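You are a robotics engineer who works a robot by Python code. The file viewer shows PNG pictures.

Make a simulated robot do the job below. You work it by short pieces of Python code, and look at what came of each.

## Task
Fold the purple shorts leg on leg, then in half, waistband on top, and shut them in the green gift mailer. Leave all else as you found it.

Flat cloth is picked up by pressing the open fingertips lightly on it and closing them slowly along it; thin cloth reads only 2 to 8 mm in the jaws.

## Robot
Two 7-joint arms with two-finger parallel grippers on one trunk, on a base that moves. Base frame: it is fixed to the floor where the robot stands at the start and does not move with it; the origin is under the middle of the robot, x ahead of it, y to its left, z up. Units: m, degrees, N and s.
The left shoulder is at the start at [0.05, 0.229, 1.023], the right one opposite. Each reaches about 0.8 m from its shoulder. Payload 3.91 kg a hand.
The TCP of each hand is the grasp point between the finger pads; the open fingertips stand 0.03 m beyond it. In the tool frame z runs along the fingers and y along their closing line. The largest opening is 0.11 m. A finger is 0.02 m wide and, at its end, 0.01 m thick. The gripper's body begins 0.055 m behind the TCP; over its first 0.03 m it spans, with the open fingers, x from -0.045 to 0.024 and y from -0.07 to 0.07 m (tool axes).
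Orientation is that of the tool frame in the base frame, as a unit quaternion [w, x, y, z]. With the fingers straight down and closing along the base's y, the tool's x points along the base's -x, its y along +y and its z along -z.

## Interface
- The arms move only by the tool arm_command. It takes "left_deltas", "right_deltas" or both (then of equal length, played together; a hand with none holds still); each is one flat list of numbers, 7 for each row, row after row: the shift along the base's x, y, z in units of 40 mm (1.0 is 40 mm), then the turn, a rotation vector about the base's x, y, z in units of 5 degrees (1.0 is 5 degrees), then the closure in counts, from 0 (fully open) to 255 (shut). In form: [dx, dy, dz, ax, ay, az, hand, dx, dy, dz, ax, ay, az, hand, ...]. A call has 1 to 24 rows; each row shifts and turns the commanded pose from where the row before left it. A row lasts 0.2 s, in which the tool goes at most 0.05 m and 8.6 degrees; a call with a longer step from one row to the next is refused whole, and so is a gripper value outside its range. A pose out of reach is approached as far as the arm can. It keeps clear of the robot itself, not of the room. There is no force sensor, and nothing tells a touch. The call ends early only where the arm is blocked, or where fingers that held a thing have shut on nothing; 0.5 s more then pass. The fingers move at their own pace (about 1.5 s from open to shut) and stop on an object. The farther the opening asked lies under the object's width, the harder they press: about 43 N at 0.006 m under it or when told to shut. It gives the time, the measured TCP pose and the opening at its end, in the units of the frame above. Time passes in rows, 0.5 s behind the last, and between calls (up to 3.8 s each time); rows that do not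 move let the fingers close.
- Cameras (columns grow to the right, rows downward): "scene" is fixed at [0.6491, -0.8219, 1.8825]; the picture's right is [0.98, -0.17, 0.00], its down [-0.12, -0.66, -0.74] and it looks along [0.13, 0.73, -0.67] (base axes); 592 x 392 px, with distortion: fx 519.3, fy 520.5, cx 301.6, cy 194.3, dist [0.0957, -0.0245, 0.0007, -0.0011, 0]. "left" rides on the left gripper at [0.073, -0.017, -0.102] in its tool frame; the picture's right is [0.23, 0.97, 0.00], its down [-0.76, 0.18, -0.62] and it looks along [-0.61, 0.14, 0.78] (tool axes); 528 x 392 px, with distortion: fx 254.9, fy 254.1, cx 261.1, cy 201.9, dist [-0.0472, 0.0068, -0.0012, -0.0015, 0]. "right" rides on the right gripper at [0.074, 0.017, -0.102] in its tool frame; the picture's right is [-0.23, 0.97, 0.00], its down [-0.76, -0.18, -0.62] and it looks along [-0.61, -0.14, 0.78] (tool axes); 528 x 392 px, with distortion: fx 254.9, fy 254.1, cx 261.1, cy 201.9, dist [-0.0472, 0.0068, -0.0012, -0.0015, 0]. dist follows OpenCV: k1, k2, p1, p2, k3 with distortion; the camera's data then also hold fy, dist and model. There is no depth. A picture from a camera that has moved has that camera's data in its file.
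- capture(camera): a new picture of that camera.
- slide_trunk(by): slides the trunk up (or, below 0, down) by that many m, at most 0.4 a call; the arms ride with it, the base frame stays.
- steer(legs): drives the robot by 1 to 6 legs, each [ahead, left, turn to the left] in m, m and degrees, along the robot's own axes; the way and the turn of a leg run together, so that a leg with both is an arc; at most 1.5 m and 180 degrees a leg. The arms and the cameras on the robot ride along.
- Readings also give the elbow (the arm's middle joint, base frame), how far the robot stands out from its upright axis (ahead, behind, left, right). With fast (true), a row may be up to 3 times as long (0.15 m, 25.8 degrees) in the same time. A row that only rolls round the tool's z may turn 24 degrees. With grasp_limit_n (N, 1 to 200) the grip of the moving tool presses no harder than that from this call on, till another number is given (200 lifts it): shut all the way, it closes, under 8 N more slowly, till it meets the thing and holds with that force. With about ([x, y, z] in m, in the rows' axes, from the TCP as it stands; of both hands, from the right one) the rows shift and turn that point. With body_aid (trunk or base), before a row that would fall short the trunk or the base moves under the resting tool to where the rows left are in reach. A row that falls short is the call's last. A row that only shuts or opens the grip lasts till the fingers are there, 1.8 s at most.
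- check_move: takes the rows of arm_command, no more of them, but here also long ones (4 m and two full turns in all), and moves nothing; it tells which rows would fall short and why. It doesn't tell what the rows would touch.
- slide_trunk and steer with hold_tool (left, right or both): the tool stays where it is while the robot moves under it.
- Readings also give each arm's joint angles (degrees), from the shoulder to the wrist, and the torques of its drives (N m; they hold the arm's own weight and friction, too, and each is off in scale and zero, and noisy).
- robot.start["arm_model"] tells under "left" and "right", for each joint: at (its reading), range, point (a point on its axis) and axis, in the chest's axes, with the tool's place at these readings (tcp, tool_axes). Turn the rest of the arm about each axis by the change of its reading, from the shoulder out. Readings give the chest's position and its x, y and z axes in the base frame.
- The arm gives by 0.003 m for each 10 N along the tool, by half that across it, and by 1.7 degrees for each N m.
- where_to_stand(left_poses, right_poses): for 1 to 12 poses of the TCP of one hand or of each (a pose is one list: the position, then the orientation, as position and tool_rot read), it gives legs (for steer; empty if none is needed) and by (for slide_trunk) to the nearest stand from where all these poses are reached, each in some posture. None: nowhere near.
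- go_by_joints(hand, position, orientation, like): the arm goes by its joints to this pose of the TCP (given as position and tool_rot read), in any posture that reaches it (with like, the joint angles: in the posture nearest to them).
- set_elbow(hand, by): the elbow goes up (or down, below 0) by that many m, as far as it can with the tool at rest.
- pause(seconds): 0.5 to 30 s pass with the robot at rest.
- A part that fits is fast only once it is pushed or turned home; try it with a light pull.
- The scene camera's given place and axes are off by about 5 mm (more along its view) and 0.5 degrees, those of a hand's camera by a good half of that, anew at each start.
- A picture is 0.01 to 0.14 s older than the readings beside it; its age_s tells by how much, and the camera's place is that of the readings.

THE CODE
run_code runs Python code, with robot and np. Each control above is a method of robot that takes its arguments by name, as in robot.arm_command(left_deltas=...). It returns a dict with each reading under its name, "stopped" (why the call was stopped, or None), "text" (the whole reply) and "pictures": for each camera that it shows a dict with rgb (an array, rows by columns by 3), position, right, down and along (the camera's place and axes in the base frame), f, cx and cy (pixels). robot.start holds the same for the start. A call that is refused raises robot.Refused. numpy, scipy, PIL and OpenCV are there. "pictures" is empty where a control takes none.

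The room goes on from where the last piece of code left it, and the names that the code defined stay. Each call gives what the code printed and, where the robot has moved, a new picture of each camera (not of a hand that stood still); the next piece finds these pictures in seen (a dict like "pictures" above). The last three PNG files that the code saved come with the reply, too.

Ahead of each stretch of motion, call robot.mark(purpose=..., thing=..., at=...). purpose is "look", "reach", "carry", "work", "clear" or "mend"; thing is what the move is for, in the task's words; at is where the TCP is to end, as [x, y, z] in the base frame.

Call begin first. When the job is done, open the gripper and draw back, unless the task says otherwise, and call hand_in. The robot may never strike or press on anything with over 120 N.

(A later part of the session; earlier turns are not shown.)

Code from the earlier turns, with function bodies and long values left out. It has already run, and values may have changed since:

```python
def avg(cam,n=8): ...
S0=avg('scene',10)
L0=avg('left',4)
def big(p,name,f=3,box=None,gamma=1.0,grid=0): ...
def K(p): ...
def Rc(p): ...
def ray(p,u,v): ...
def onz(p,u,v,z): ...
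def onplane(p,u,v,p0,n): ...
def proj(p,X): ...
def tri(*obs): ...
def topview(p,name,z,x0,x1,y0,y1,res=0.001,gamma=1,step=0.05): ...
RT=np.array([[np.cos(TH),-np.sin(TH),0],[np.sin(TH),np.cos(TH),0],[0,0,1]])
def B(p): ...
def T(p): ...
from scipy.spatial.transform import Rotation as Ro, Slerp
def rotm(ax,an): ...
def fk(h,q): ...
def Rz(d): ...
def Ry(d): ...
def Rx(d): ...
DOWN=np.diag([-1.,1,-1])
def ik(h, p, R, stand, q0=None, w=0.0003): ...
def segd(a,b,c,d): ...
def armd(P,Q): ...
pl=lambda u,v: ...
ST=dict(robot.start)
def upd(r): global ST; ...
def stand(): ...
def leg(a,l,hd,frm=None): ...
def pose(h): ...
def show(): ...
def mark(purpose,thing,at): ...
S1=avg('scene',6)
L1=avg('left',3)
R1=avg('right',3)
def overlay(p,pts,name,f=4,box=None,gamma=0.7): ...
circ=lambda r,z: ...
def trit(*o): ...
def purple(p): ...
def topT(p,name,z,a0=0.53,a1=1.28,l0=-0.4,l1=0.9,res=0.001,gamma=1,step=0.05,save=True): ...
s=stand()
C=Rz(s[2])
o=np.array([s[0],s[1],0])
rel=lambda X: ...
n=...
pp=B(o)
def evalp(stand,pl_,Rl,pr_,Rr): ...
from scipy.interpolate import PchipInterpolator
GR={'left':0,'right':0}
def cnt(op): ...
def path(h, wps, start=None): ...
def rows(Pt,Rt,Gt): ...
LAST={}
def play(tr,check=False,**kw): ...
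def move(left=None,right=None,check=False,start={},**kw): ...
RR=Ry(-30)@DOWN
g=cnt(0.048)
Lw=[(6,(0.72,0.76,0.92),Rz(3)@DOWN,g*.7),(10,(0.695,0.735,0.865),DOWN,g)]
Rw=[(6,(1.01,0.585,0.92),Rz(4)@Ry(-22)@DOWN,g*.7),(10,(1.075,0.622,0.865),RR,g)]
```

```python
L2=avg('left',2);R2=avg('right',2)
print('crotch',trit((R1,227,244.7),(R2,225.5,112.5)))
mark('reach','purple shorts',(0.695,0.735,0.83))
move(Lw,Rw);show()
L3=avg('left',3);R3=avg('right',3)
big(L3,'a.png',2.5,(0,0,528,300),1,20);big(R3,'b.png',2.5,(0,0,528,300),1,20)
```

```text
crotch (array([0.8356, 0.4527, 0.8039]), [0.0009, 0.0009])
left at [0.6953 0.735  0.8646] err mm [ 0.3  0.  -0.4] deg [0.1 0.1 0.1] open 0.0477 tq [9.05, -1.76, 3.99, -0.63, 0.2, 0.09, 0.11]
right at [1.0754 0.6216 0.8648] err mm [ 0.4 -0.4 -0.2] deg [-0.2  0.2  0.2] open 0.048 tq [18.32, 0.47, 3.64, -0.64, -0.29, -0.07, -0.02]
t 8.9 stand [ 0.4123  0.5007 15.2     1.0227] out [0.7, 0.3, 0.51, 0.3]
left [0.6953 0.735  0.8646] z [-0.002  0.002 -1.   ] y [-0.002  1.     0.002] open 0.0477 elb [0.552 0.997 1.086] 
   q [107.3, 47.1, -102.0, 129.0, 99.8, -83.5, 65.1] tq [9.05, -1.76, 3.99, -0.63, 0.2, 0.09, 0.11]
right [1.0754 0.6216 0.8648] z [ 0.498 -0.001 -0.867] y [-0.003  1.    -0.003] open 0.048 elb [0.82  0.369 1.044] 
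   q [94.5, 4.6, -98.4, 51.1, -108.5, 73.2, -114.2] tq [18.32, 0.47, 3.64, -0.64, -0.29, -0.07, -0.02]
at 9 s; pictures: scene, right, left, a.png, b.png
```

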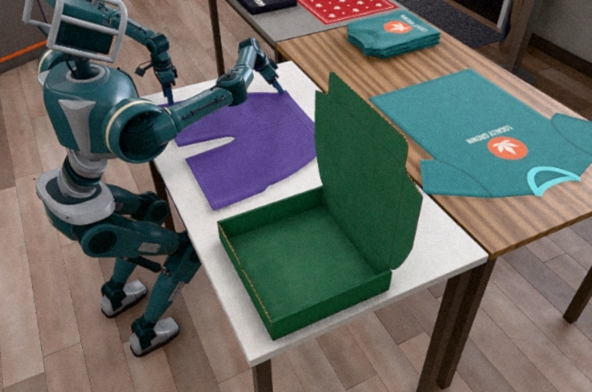

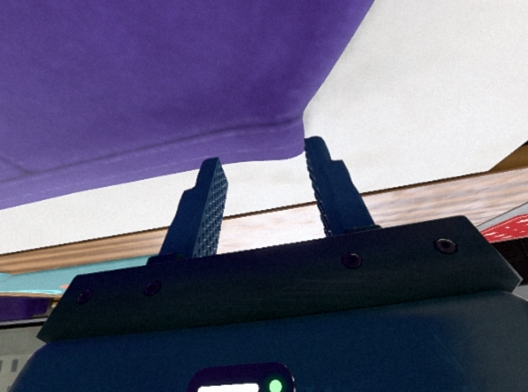

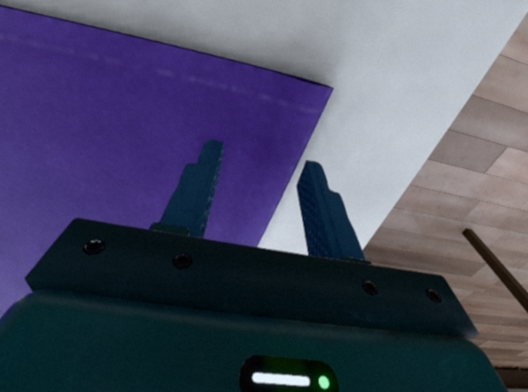

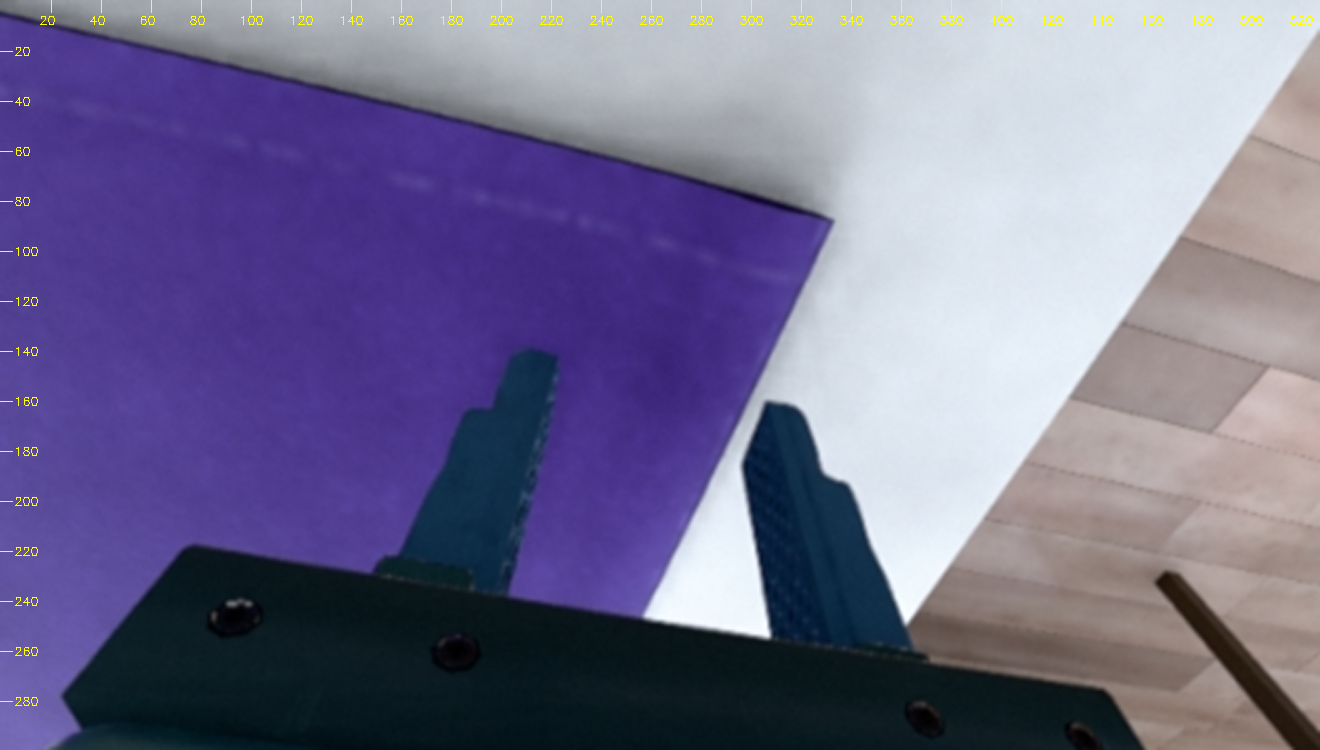

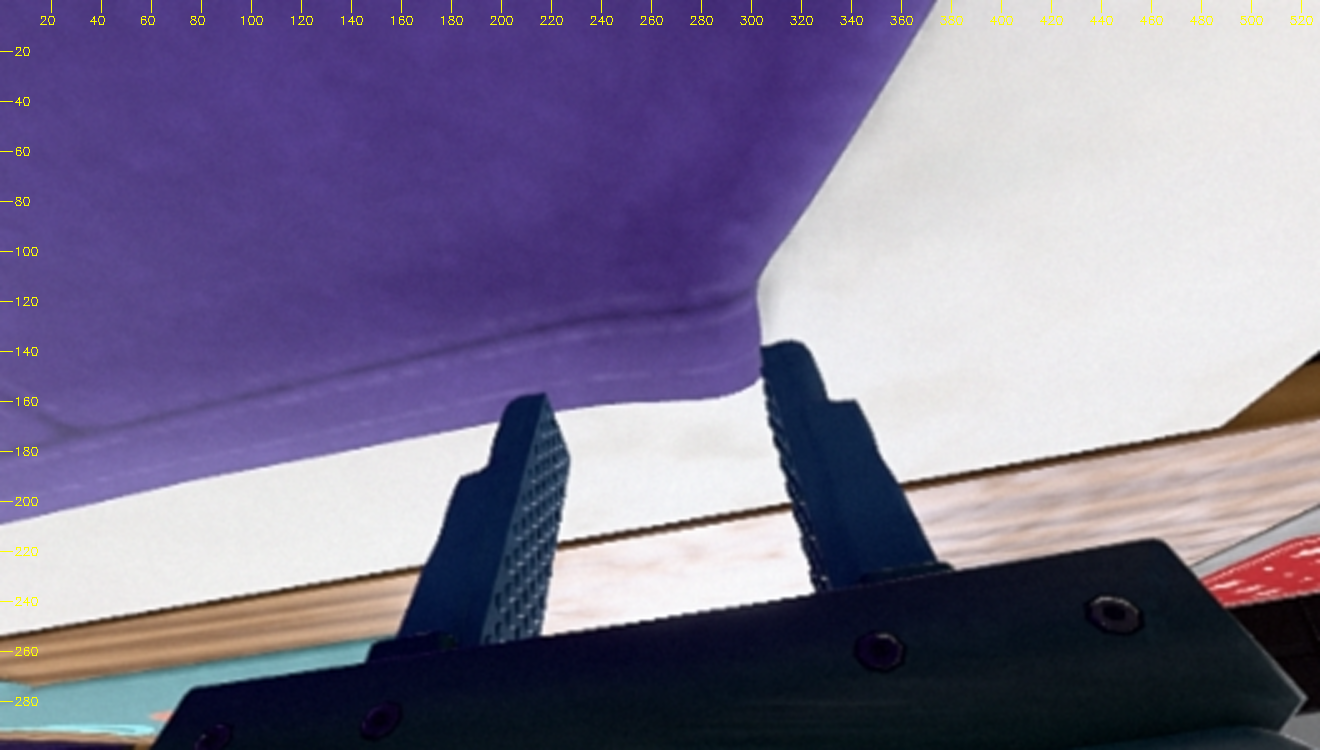

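```python
def tips(h):
    p,R=pose(h);o=ST[h+'_opening']/2
    return [p+R@np.array([x,y,0.03]) for y in(-o,o) for x in(0.01,-0.01)]
print('L tips',proj(L3,np.array(tips('left'))@RT.T).round(1).tolist())
print('R tips',proj(R3,np.array(tips('right'))@RT.T).round(1).tolist())
print('hemLo',trit((L1,203.5,95.5),(L3,332.7,87.5)),T(onz(L3,332.7,87.5,0.803)),T(onz(L3,280,198,0.803)))
for z in(0.802,0.806): print('waist',T(onz(R3,302,115,z)),T(onz(R3,304,151,z)),T(onz(R3,27,173,z)),T(onz(R3,340,52,z)))
print(trit((R3,27,173),(S0,298.5,117.7)))
```

```text
L tips [[224.6, 138.0], [219.9, 168.1], [305.7, 155.4], [295.2, 183.0]]
R tips [[215.5, 158.5], [226.2, 186.1], [297.9, 141.1], [302.6, 171.2]]
hemLo (array([0.6512, 0.7683, 0.8072]), [0.0001, 0.0001]) [0.6518 0.7696 0.803 ] [0.7419 0.7614 0.803 ]
waist [1.0996 0.6525 0.802 ] [1.1441 0.652  0.802 ] [1.0938 0.4384 0.802 ] [1.0579 0.6741 0.802 ]
waist [1.0947 0.6521 0.806 ] [1.1377 0.6516 0.806 ] [1.0891 0.4455 0.806 ] [1.0545 0.6729 0.806 ]
(array([1.0889, 0.4485, 0.8089]), [0.0021, 0.0021])
at 9 s; pictures: none, as the robot has not moved
```

```python
move([(3,(0.695,0.735,0.838),DOWN,g),(5,(0.695,0.735,0.833),DOWN,g)],[(3,(1.08,0.622,0.839),RR,g),(5,(1.08,0.622,0.834),RR,g)]);
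```

```text
left at [0.6948 0.7348 0.8347] err mm [-0.2 -0.2  1.7] deg [0.  0.  0.1] open 0.0477 tq [8.35, -1.3, 3.58, 0.38, 0.25, -0.01, 0.18]
right at [1.08   0.6219 0.839 ] err mm [ 0.  -0.1  5. ] deg [-0.  -0.3 -0.1] open 0.048 tq [13.26, -0.08, 1.48, 0.14, 0.49, -0.14, 0.08]
at 10 s; pictures: scene, right, left
```

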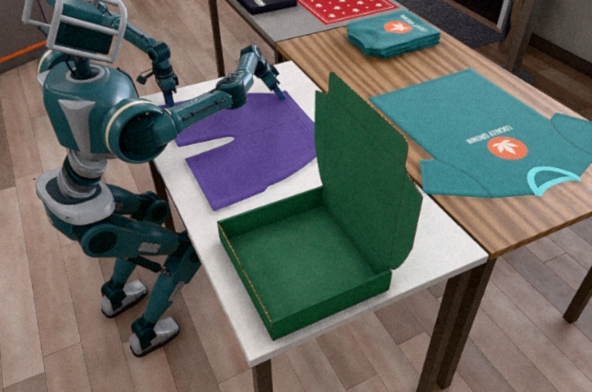

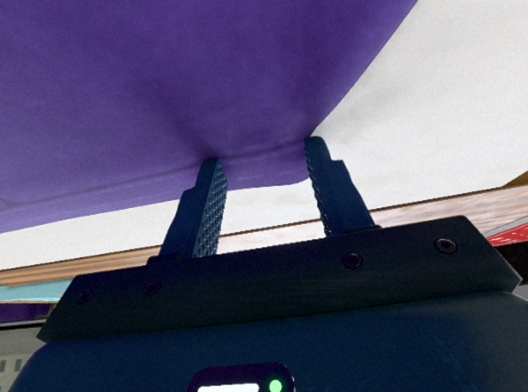

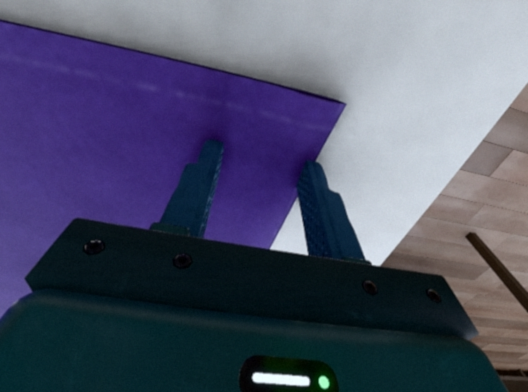

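```python
pl0=pose('left');pr0=pose('right')
move([(1,pl0[0]+[0,-0.002,-0.0012],pl0[1],cnt(0.044)),(4,pl0[0]+[0,-0.009,-0.0012],pl0[1],cnt(0.030))],
     [(1,pr0[0]+[0,-0.002,-0.001],pr0[1],cnt(0.044)),(4,pr0[0]+[0,-0.009,-0.001],pr0[1],cnt(0.030))]);
```

```text
left at [0.6952 0.7264 0.8345] err mm [0.4 0.6 1. ] deg [-0.  -0.2 -0.2] open 0.0291 tq [7.86, -2.2, 2.91, 0.63, 0.36, 0.1, 0.19]
right at [1.0787 0.6153 0.8389] err mm [-1.4  2.4  0.9] deg [ 0.3 -0.   0.2] open 0.0285 tq [11.76, 1.23, 1.15, -0.9, 0.41, 0.55, 0.09]
at 11 s; pictures: scene, right, left
```

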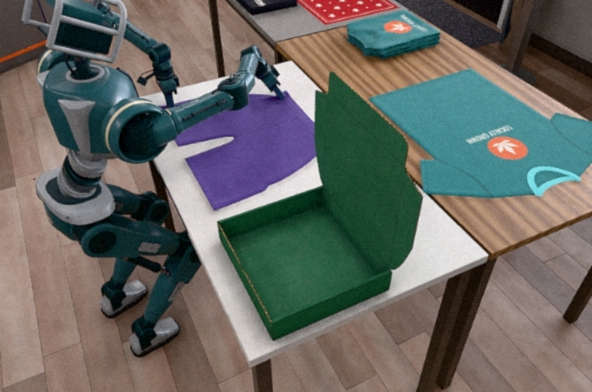

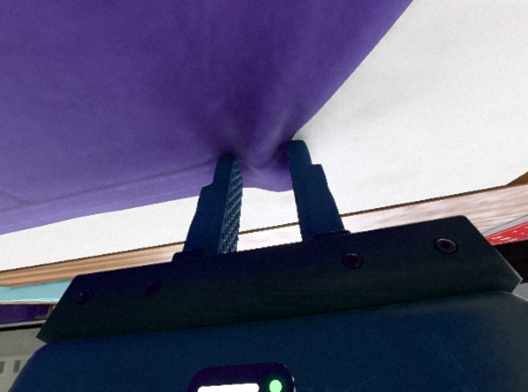

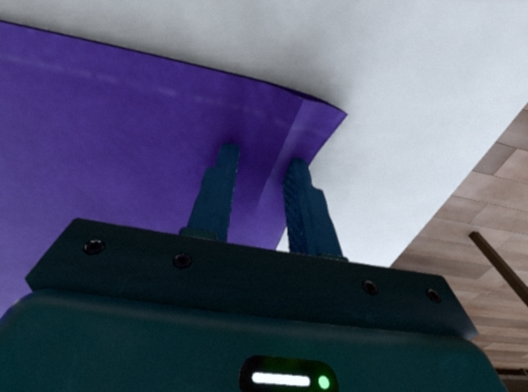

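```python
CMD={'left':(np.array([0.695,0.726,0.8318]),DOWN),'right':(np.array([1.08,0.613,0.833]),RR)}
def go(left=None,right=None,check=False,**kw):
    tr={h:path(h,w,CMD[h]) for h,w in(('left',left),('right',right)) if w}
    r=play(tr,check,**kw)
    if not check:
        for h in tr: CMD[h]=pose(h) if r.get('stopped') else LAST[h]
    return r
def sync():
    for h in CMD: CMD[h]=pose(h)
go([(4,(0.695,0.717,0.8322),DOWN,cnt(0.012)),(5,(0.695,0.714,0.8325),DOWN,255),(7,(0.695,0.714,0.8325),DOWN,255)],
   [(4,(1.08,0.605,0.835),RR,cnt(0.012)),(5,(1.08,0.602,0.836),RR,255),(7,(1.08,0.602,0.836),RR,255)]);
big(robot.capture(camera='left')['pictures']['left'],'a.png',4,(150,50,400,260),0.7)
big(robot.capture(camera='right')['pictures']['right'],'b.png',4,(150,50,400,260),0.7)
```

```text
left at [0.695  0.7139 0.8344] err mm [ 0.  -0.1  1.9] deg [ 0.   0.1 -0.2] open 0.0027 tq [8.41, -1.32, 3.25, 0.11, 0.36, 0.07, 0.16]
right at [1.0787 0.6038 0.8395] err mm [-1.3  1.8  3.5] deg [ 0.3 -0.4  0.1] open 0.0051 tq [15.24, 0.46, 2.05, -1.48, -0.01, 0.42, -0.04]
at 13 s; pictures: scene, right, left, a.png, b.png
```

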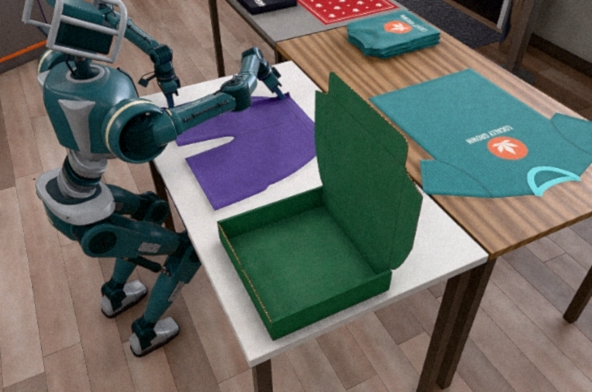

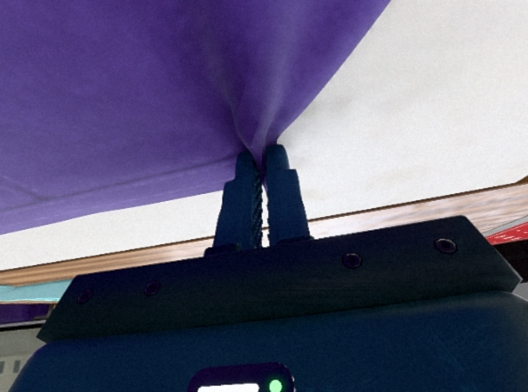

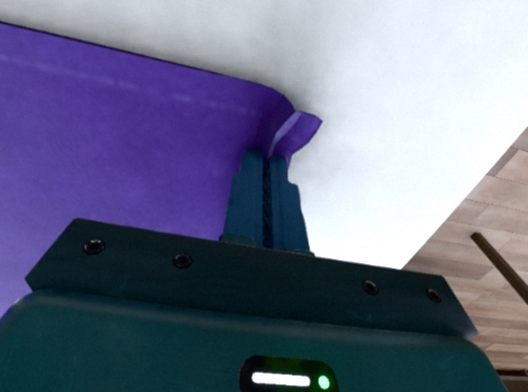

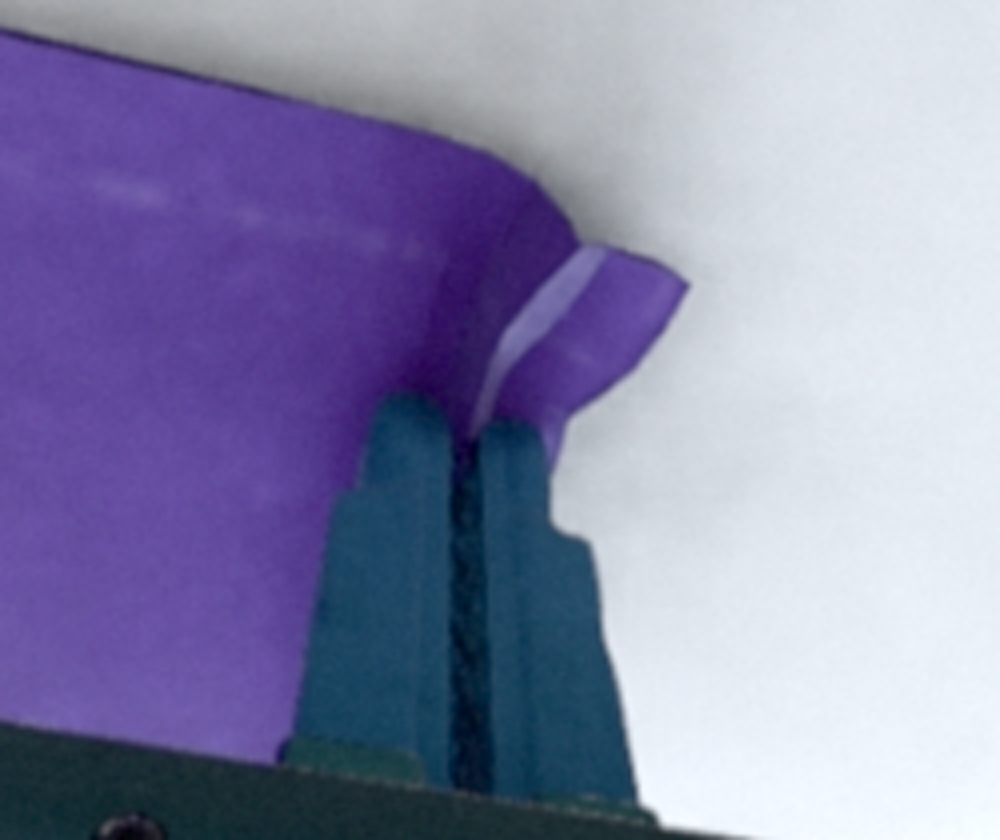

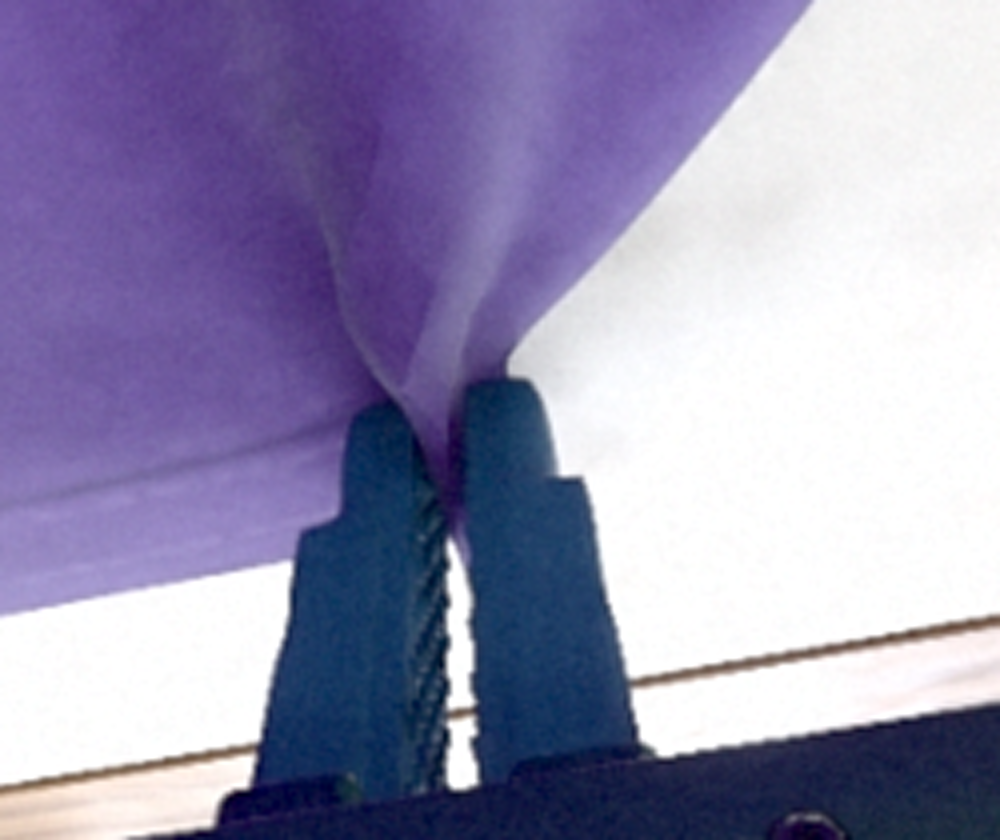

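```python
def tcp(tip,R): return np.array(tip,float)-0.03*R[:,2]
def liddist(P):
    e0=np.array([0.953,0.073,0.95]);e1=np.array([0.953,0.073,1.165])
    return min(segd(P[3],P[5],e0,e1),segd(P[5],P[7],e0,e1))
for st in[(0.41,0.25,15,1.023),(0.41,0.27,15,1.023)]:
  for t in(0,15,30):
    Rl=Rx(t)@DOWN;Rr=Rx(t)@RR
    ql,el,PL=ik('left',tcp((0.695,0.198,0.82),Rl),Rl,st,ST['left_joint angles']);qr,er,PR=ik('right',tcp((1.095,0.31,0.82),Rr),Rr,st,ST['right_joint angles'])
    print(st,t,ql.round(),round(el,4),qr.round(),round(er,4),'d',round(armd(PL,PR),3),'lid',round(liddist(PR),3),PR[3].round(2))
mark('work','purple shorts',(0.695,0.60,0.985))
go([(2,(0.695,0.708,0.862),DOWN,255),(8,(0.695,0.60,0.985),DOWN,255)],
   [(2,(1.08,0.601,0.852),RR,255),(8,(1.078,0.573,0.895),RR,255)]);show()
```

```text
(0.41, 0.25, 15, 1.023) 0 [103.  -9. -96. 103. 101. -80.  95.] 0.0 [  94.   16. -100.   64. -110.   71. -112.] 0.0 d 0.149 lid 0.098 [0.83 0.06 1.04]
(0.41, 0.25, 15, 1.023) 15 [105. -20. -98.  92. 106. -92.  94.] 0.0 [  91.   25.  -95.   72. -110.   60. -107.] 0.0 d 0.119 lid 0.074 [0.83 0.01 1.03]
(0.41, 0.25, 15, 1.023) 30 [  91.  -20.  -90.   91.   93. -107.   96.] 0.0244 [  86.   33.  -91.   78. -110.   48. -105.] 0.0 d 0.137 lid 0.052 [ 0.82 -0.03  1.  ]
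(0.41, 0.27, 15, 1.023) 0 [103. -13. -95.  99. 101. -80.  95.] 0.0 [  94.   20. -100.   68. -111.   71. -112.] 0.0 d 0.14 lid 0.098 [0.83 0.06 1.04]
(0.41, 0.27, 15, 1.023) 15 [  94.  -20.  -90.   91.   95. -100.   96.] 0.0074 [  91.   29.  -95.   75. -110.   60. -108.] 0.0 d 0.125 lid 0.075 [0.82 0.01 1.03]
(0.41, 0.27, 15, 1.023) 30 [  92.  -20.  -90.   90.   94. -102.   96.] 0.0339 [  86.   36.  -91.   80. -109.   48. -106.] 0.0 d 0.145 lid 0.055 [ 0.81 -0.03  1.  ]
left at [0.6951 0.5994 0.9863] err mm [ 0.1 -0.6  1.3] deg [-0.1  0.4 -0.2] open 0.0027 tq [9.39, 0.46, 4.2, -1.92, 0.18, 0.05, 0.14]
right at [1.0781 0.5736 0.8957] err mm [0.1 0.6 0.7] deg [-0.  -0.2  0. ] open 0.0051 tq [17.61, -0.28, 3.96, -1.47, -0.5, -0.19, 0.04]
t 14.8 stand [ 0.4123  0.5007 15.2     1.0225] out [0.69, 0.3, 0.38, 0.35]
left [0.6951 0.5994 0.9863] z [-0.006 -0.001 -1.   ] y [ 0.004  1.    -0.001] open 0.0027 elb [0.626 0.891 1.164] 
   q [118.2, 21.0, -86.9, 115.2, 119.9, -90.5, 79.5] tq [9.39, 0.46, 4.2, -1.92, 0.18, 0.05, 0.14]
right [1.0781 0.5736 0.8957] z [ 0.503 -0.001 -0.864] y [-0.     1.    -0.001] open 0.0051 elb [0.827 0.316 1.064] 
   q [98.2, 14.2, -97.8, 62.1, -107.7, 75.4, -113.5] tq [17.61, -0.28, 3.96, -1.47, -0.5, -0.19, 0.04]
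at 15 s; pictures: scene, right, left
```

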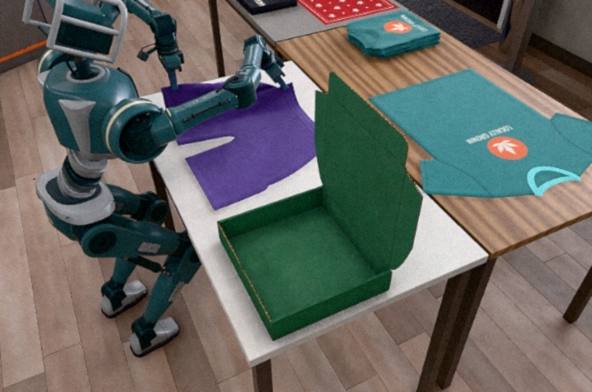

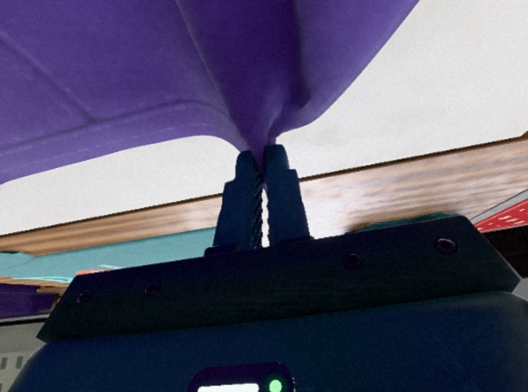

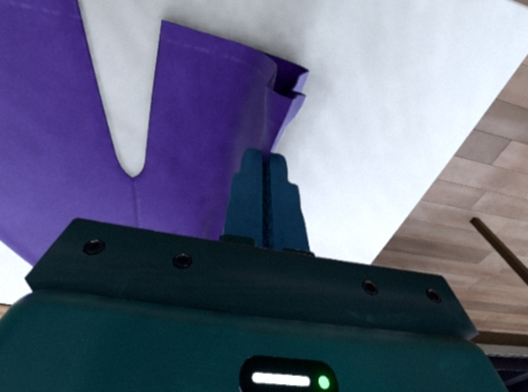

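```python
big(avg('scene',3),'a.png',5,(120,20,340,220),0.8)
mark('work','purple shorts',(0.695,0.355,0.985))
s=stand()
upd(robot.steer(legs=[leg(s[0],s[1]-0.245,s[2])]));show();sync()
big(avg('scene',3),'b.png',5,(120,20,340,220),0.8)
```

```text
t 19.2 stand [ 0.4123  0.249  15.4     1.0225] out [0.69, 0.3, 0.38, 0.35]
left [0.6965 0.3509 0.9855] z [-0.004 -0.001 -1.   ] y [ 0.004  1.    -0.001] open 0.0027 elb [0.626 0.644 1.163] 
   q [118.1, 21.2, -86.9, 115.3, 119.7, -90.4, 79.4] tq [9.54, 0.37, 3.91, -2.26, 0.24, -0.03, 0.17]
right [1.0787 0.325  0.8956] z [ 0.503 -0.001 -0.864] y [-0.     1.    -0.001] open 0.0051 elb [0.828 0.067 1.064] 
   q [98.3, 14.4, -97.9, 62.4, -107.8, 75.4, -113.4] tq [18.1, -0.24, 4.2, -1.41, -0.49, -0.13, 0.01]
at 19 s; pictures: scene, right, left, a.png, b.png
```

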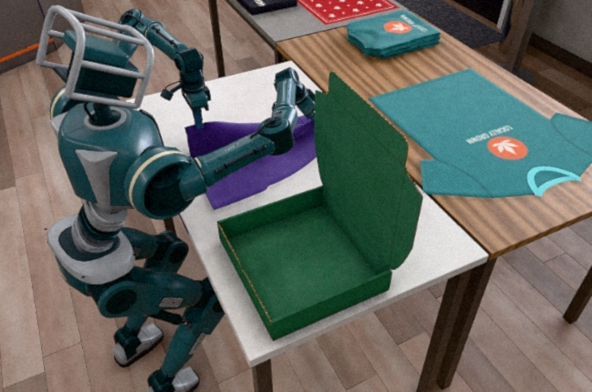

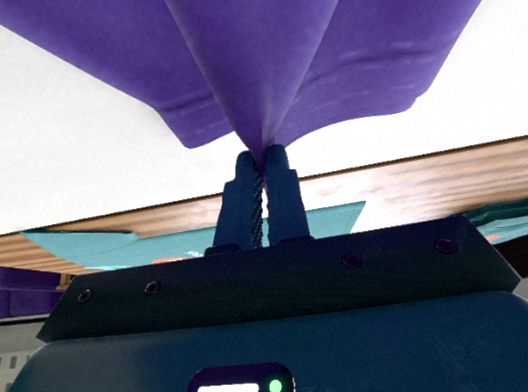

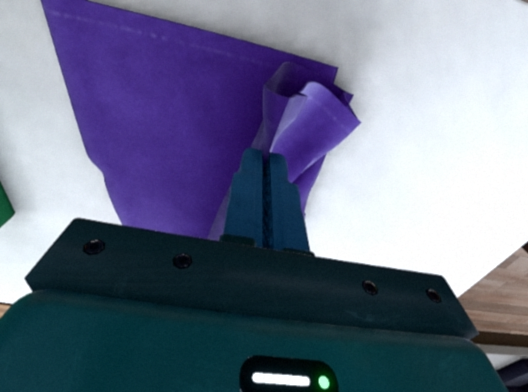

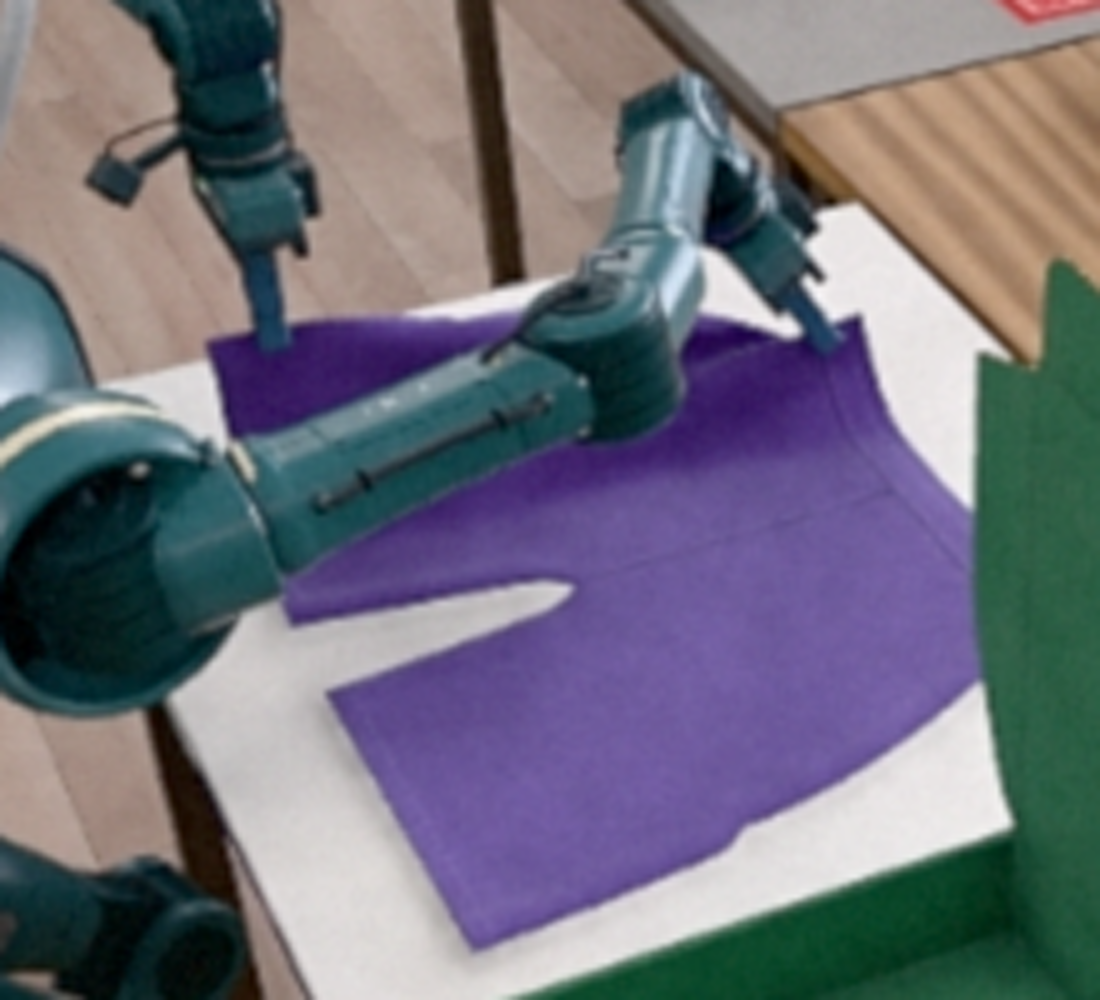

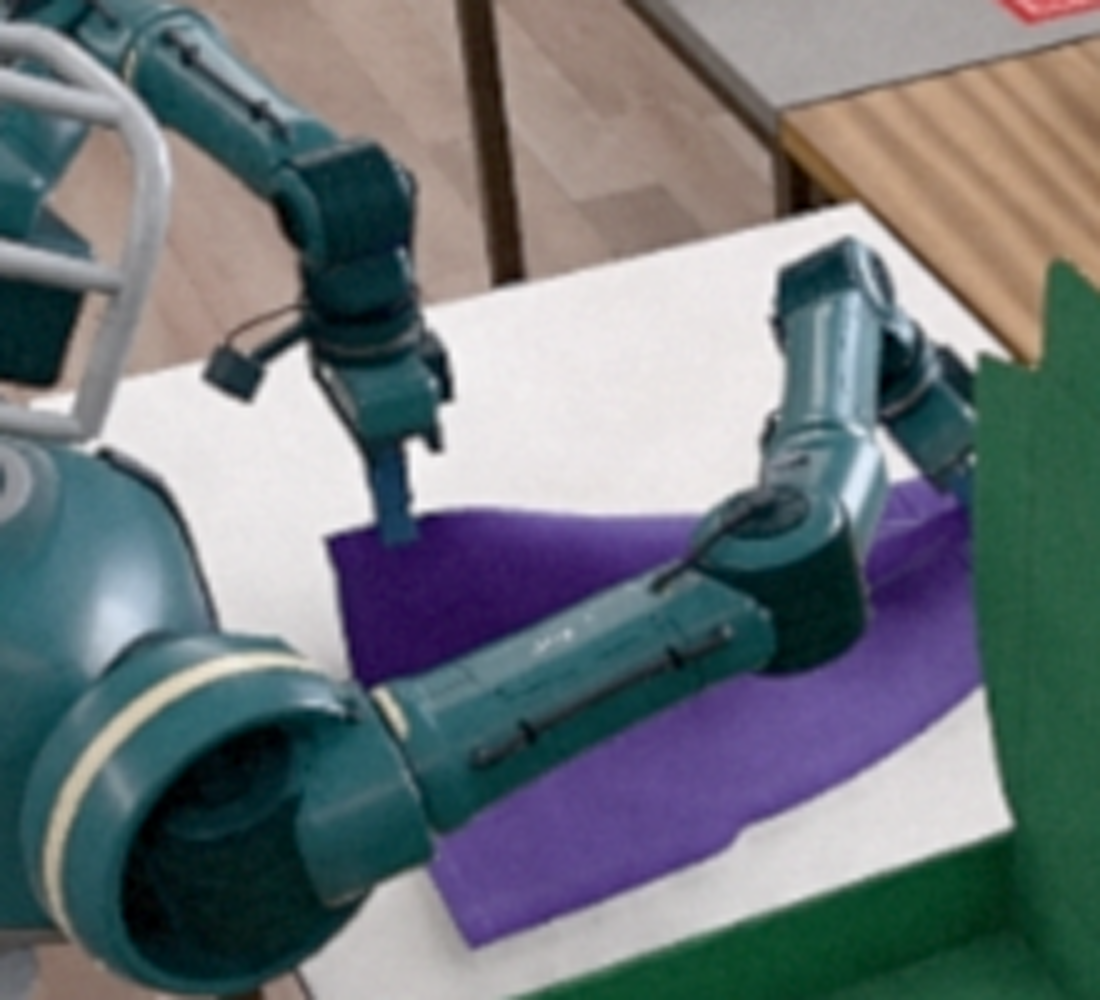

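```python
L4=avg('left',2);R4=avg('right',2)
print('lower waist corner',T(onz(R4,187,148,0.806)),T(onz(R4,157,110,0.806)),'fold',T(onz(R4,408,110,0.815)))
print('lower hem',T(onz(L4,336,67,0.804)),T(onz(L4,88,157,0.804)),T(onz(L4,42,2,0.804)))
Rl=Rx(10)@DOWN;Rr=Rx(10)@RR
Lw=[(4,(0.695,0.245,0.925),Rx(5)@DOWN,255),(9,tcp((0.695,0.198,0.822),Rl),Rl,255)]
Rw=[(4,(1.079,0.316,0.878),Rx(5)@RR,255),(9,tcp((1.095,0.312,0.826),Rr),Rr,255)]
go(Lw,Rw,check=True)
mark('work','purple shorts',Lw[-1][1])
go(Lw,Rw);show()
big(avg('scene',3),'b.png',5,(120,20,340,220),0.8)
```

```text
lower waist corner [1.1471 0.2525 0.806 ] [1.0956 0.2541 0.806 ] fold [1.1481 0.4439 0.815 ]
lower hem [0.6546 0.4191 0.804 ] [0.8203 0.1535 0.804 ] [0.6611 0.1387 0.804 ]
left_deltas max step 0.035993432291061875 1.2725546103013774
right_deltas max step 0.005869428709471379 1.2612195759250353
every row is in reach
left at [0.6946 0.1928 0.8508] err mm [-0.4  0.  -0.7] deg [ 0.1 -0.2  0.1] open 0.0027 tq [9.24, 2.42, 4.31, -1.73, 0.27, -0.16, 0.21]
right at [1.0798 0.3074 0.8518] err mm [-0.2 -0.1  0.2] deg [ 0.  -0.2 -0.3] open 0.0051 tq [16.7, 0.6, 5.21, -0.48, -0.43, -0.44, 0.08]
t 22.2 stand [ 0.4122  0.2487 15.4     1.0224] out [0.68, 0.3, 0.3, 0.4]
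left [0.6946 0.1928 0.8508] z [ 0.004  0.175 -0.985] y [-0.002  0.985  0.175] open 0.0027 elb [0.691 0.449 1.124] 
   q [111.1, -17.5, -100.2, 95.9, 109.7, -82.2, 93.1] tq [9.24, 2.42, 4.31, -1.73, 0.27, -0.16, 0.21]
right [1.0798 0.3074 0.8518] z [ 0.504  0.148 -0.851] y [0.004 0.985 0.174] open 0.0051 elb [0.831 0.021 1.035] 
   q [93.0, 22.9, -96.8, 71.0, -110.5, 64.9, -107.5] tq [16.7, 0.6, 5.21, -0.48, -0.43, -0.44, 0.08]
at 22 s; pictures: scene, right, left, b.png
```

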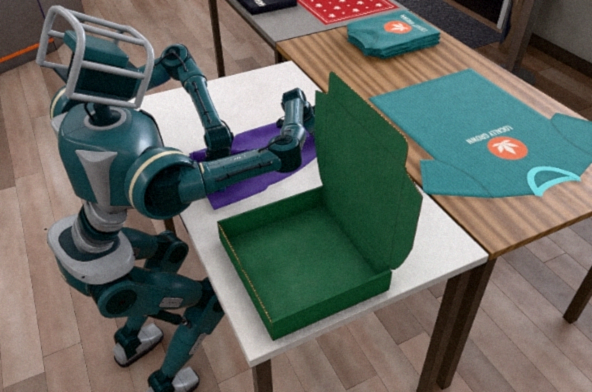

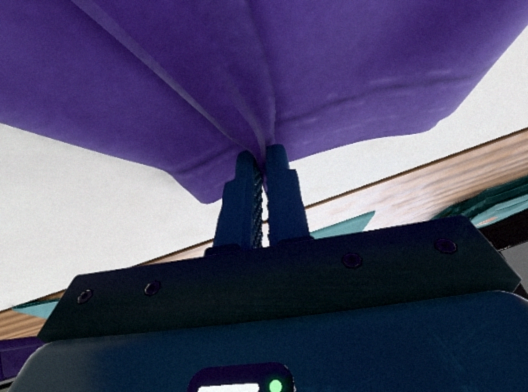

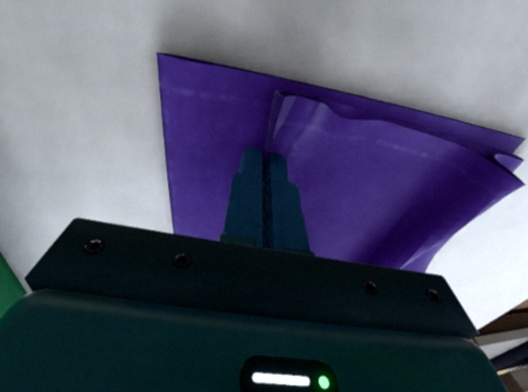

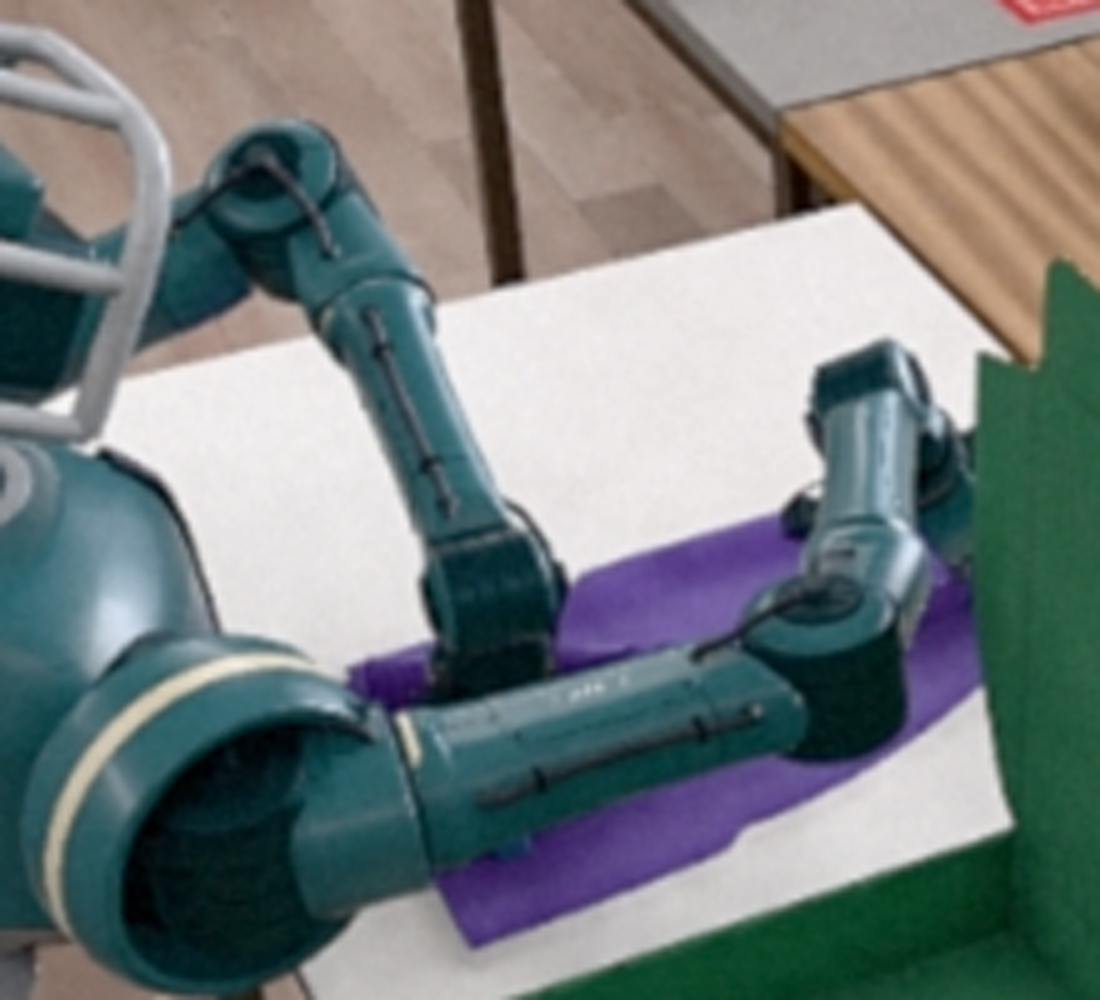

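```python
L5=avg('left',5);R5=avg('right',5)
big(L5,'a.png',4,(140,30,528,290),0.55,20);big(R5,'b.png',3,(0,0,528,260),0.6,20)
print([T(onz(L5,*uv)) for uv in[(158,53,.804),(524,139,.804),(524,160,.808),(524,185,.815),(495,155,.82),(278,92,.83),(330,105,.825)]])
```

```text
[array([0.6514, 0.1384, 0.804 ]), array([0.6538, 0.4182, 0.804 ]), array([0.6696, 0.4332, 0.808 ]), array([0.6898, 0.4499, 0.815 ]), array([0.6661, 0.3746, 0.82  ]), array([0.6522, 0.1943, 0.83  ]), array([0.6546, 0.225 , 0.825 ])]
at 22 s; pictures: a.png, b.png
```

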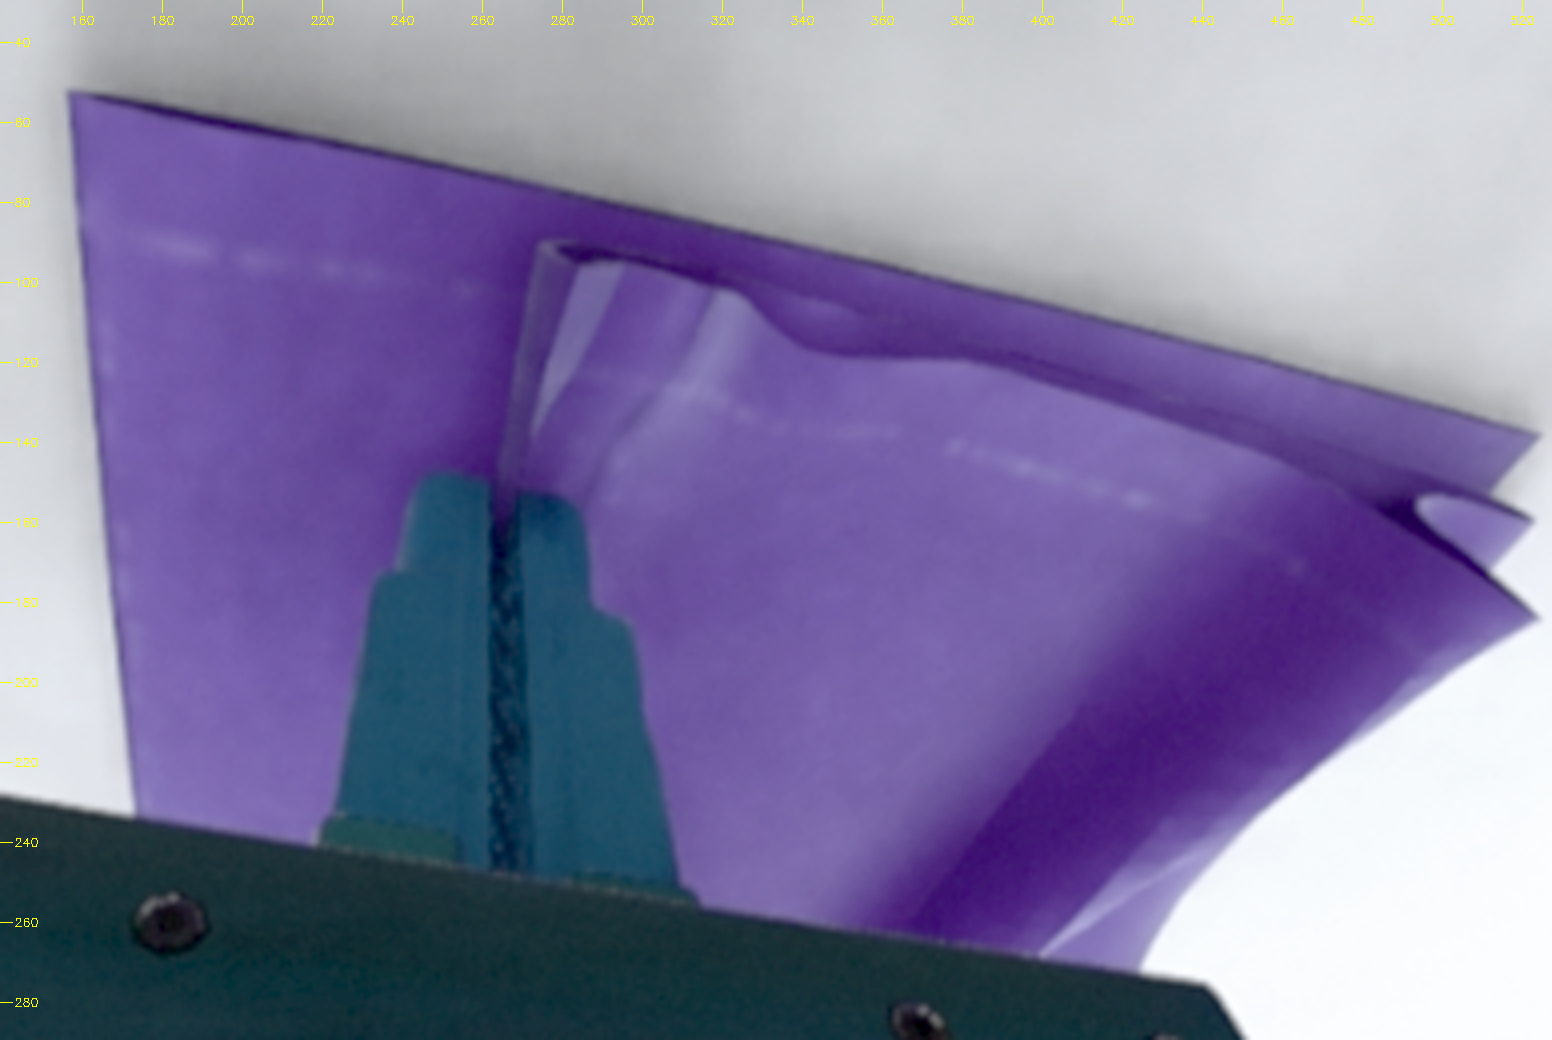

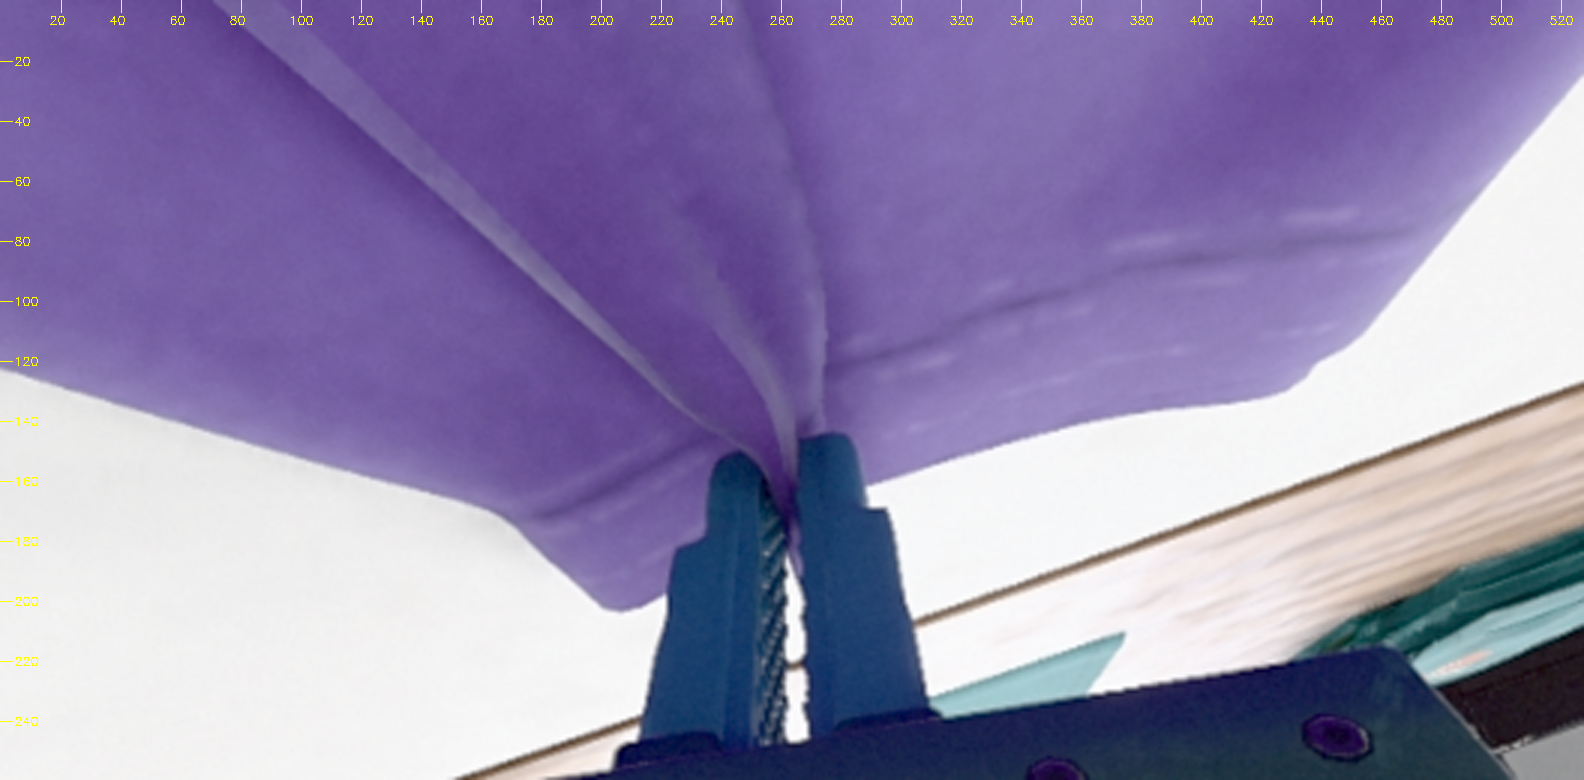

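```python
mark('clear','purple shorts',(0.695,0.195,0.88))
g=cnt(0.05)
pl0=CMD['left'][0];pr0=CMD['right'][0]
go([(3,pl0+[0,0,0.002],Rl,g),(7,(0.695,0.195,0.885),DOWN,g)],[(3,pr0+[0,0,0.002],Rr,g),(7,(1.078,0.31,0.885),RR,g)]);
L6=avg('left',5);R6=avg('right',5)
big(L6,'a.png',3.5,(100,10,528,290),0.55,20);big(R6,'b.png',3,(0,0,528,260),0.6,20)
big(avg('scene',3),'c.png',5,(120,20,340,220),0.8)
```

```text
left at [0.6948 0.1956 0.8853] err mm [-0.2  0.6  0.3] deg [0.  0.1 0. ] open 0.0498 tq [9.18, 1.79, 4.44, -2.18, 0.15, -0.08, 0.14]
right at [1.0783 0.3094 0.8852] err mm [ 0.3 -0.6  0.2] deg [ 0.1 -0.1 -0.1] open 0.0501 tq [16.67, -0.05, 4.09, -0.68, -0.36, -0.23, 0.0]
at 29 s; pictures: scene, right, left, a.png, b.png, c.png
```

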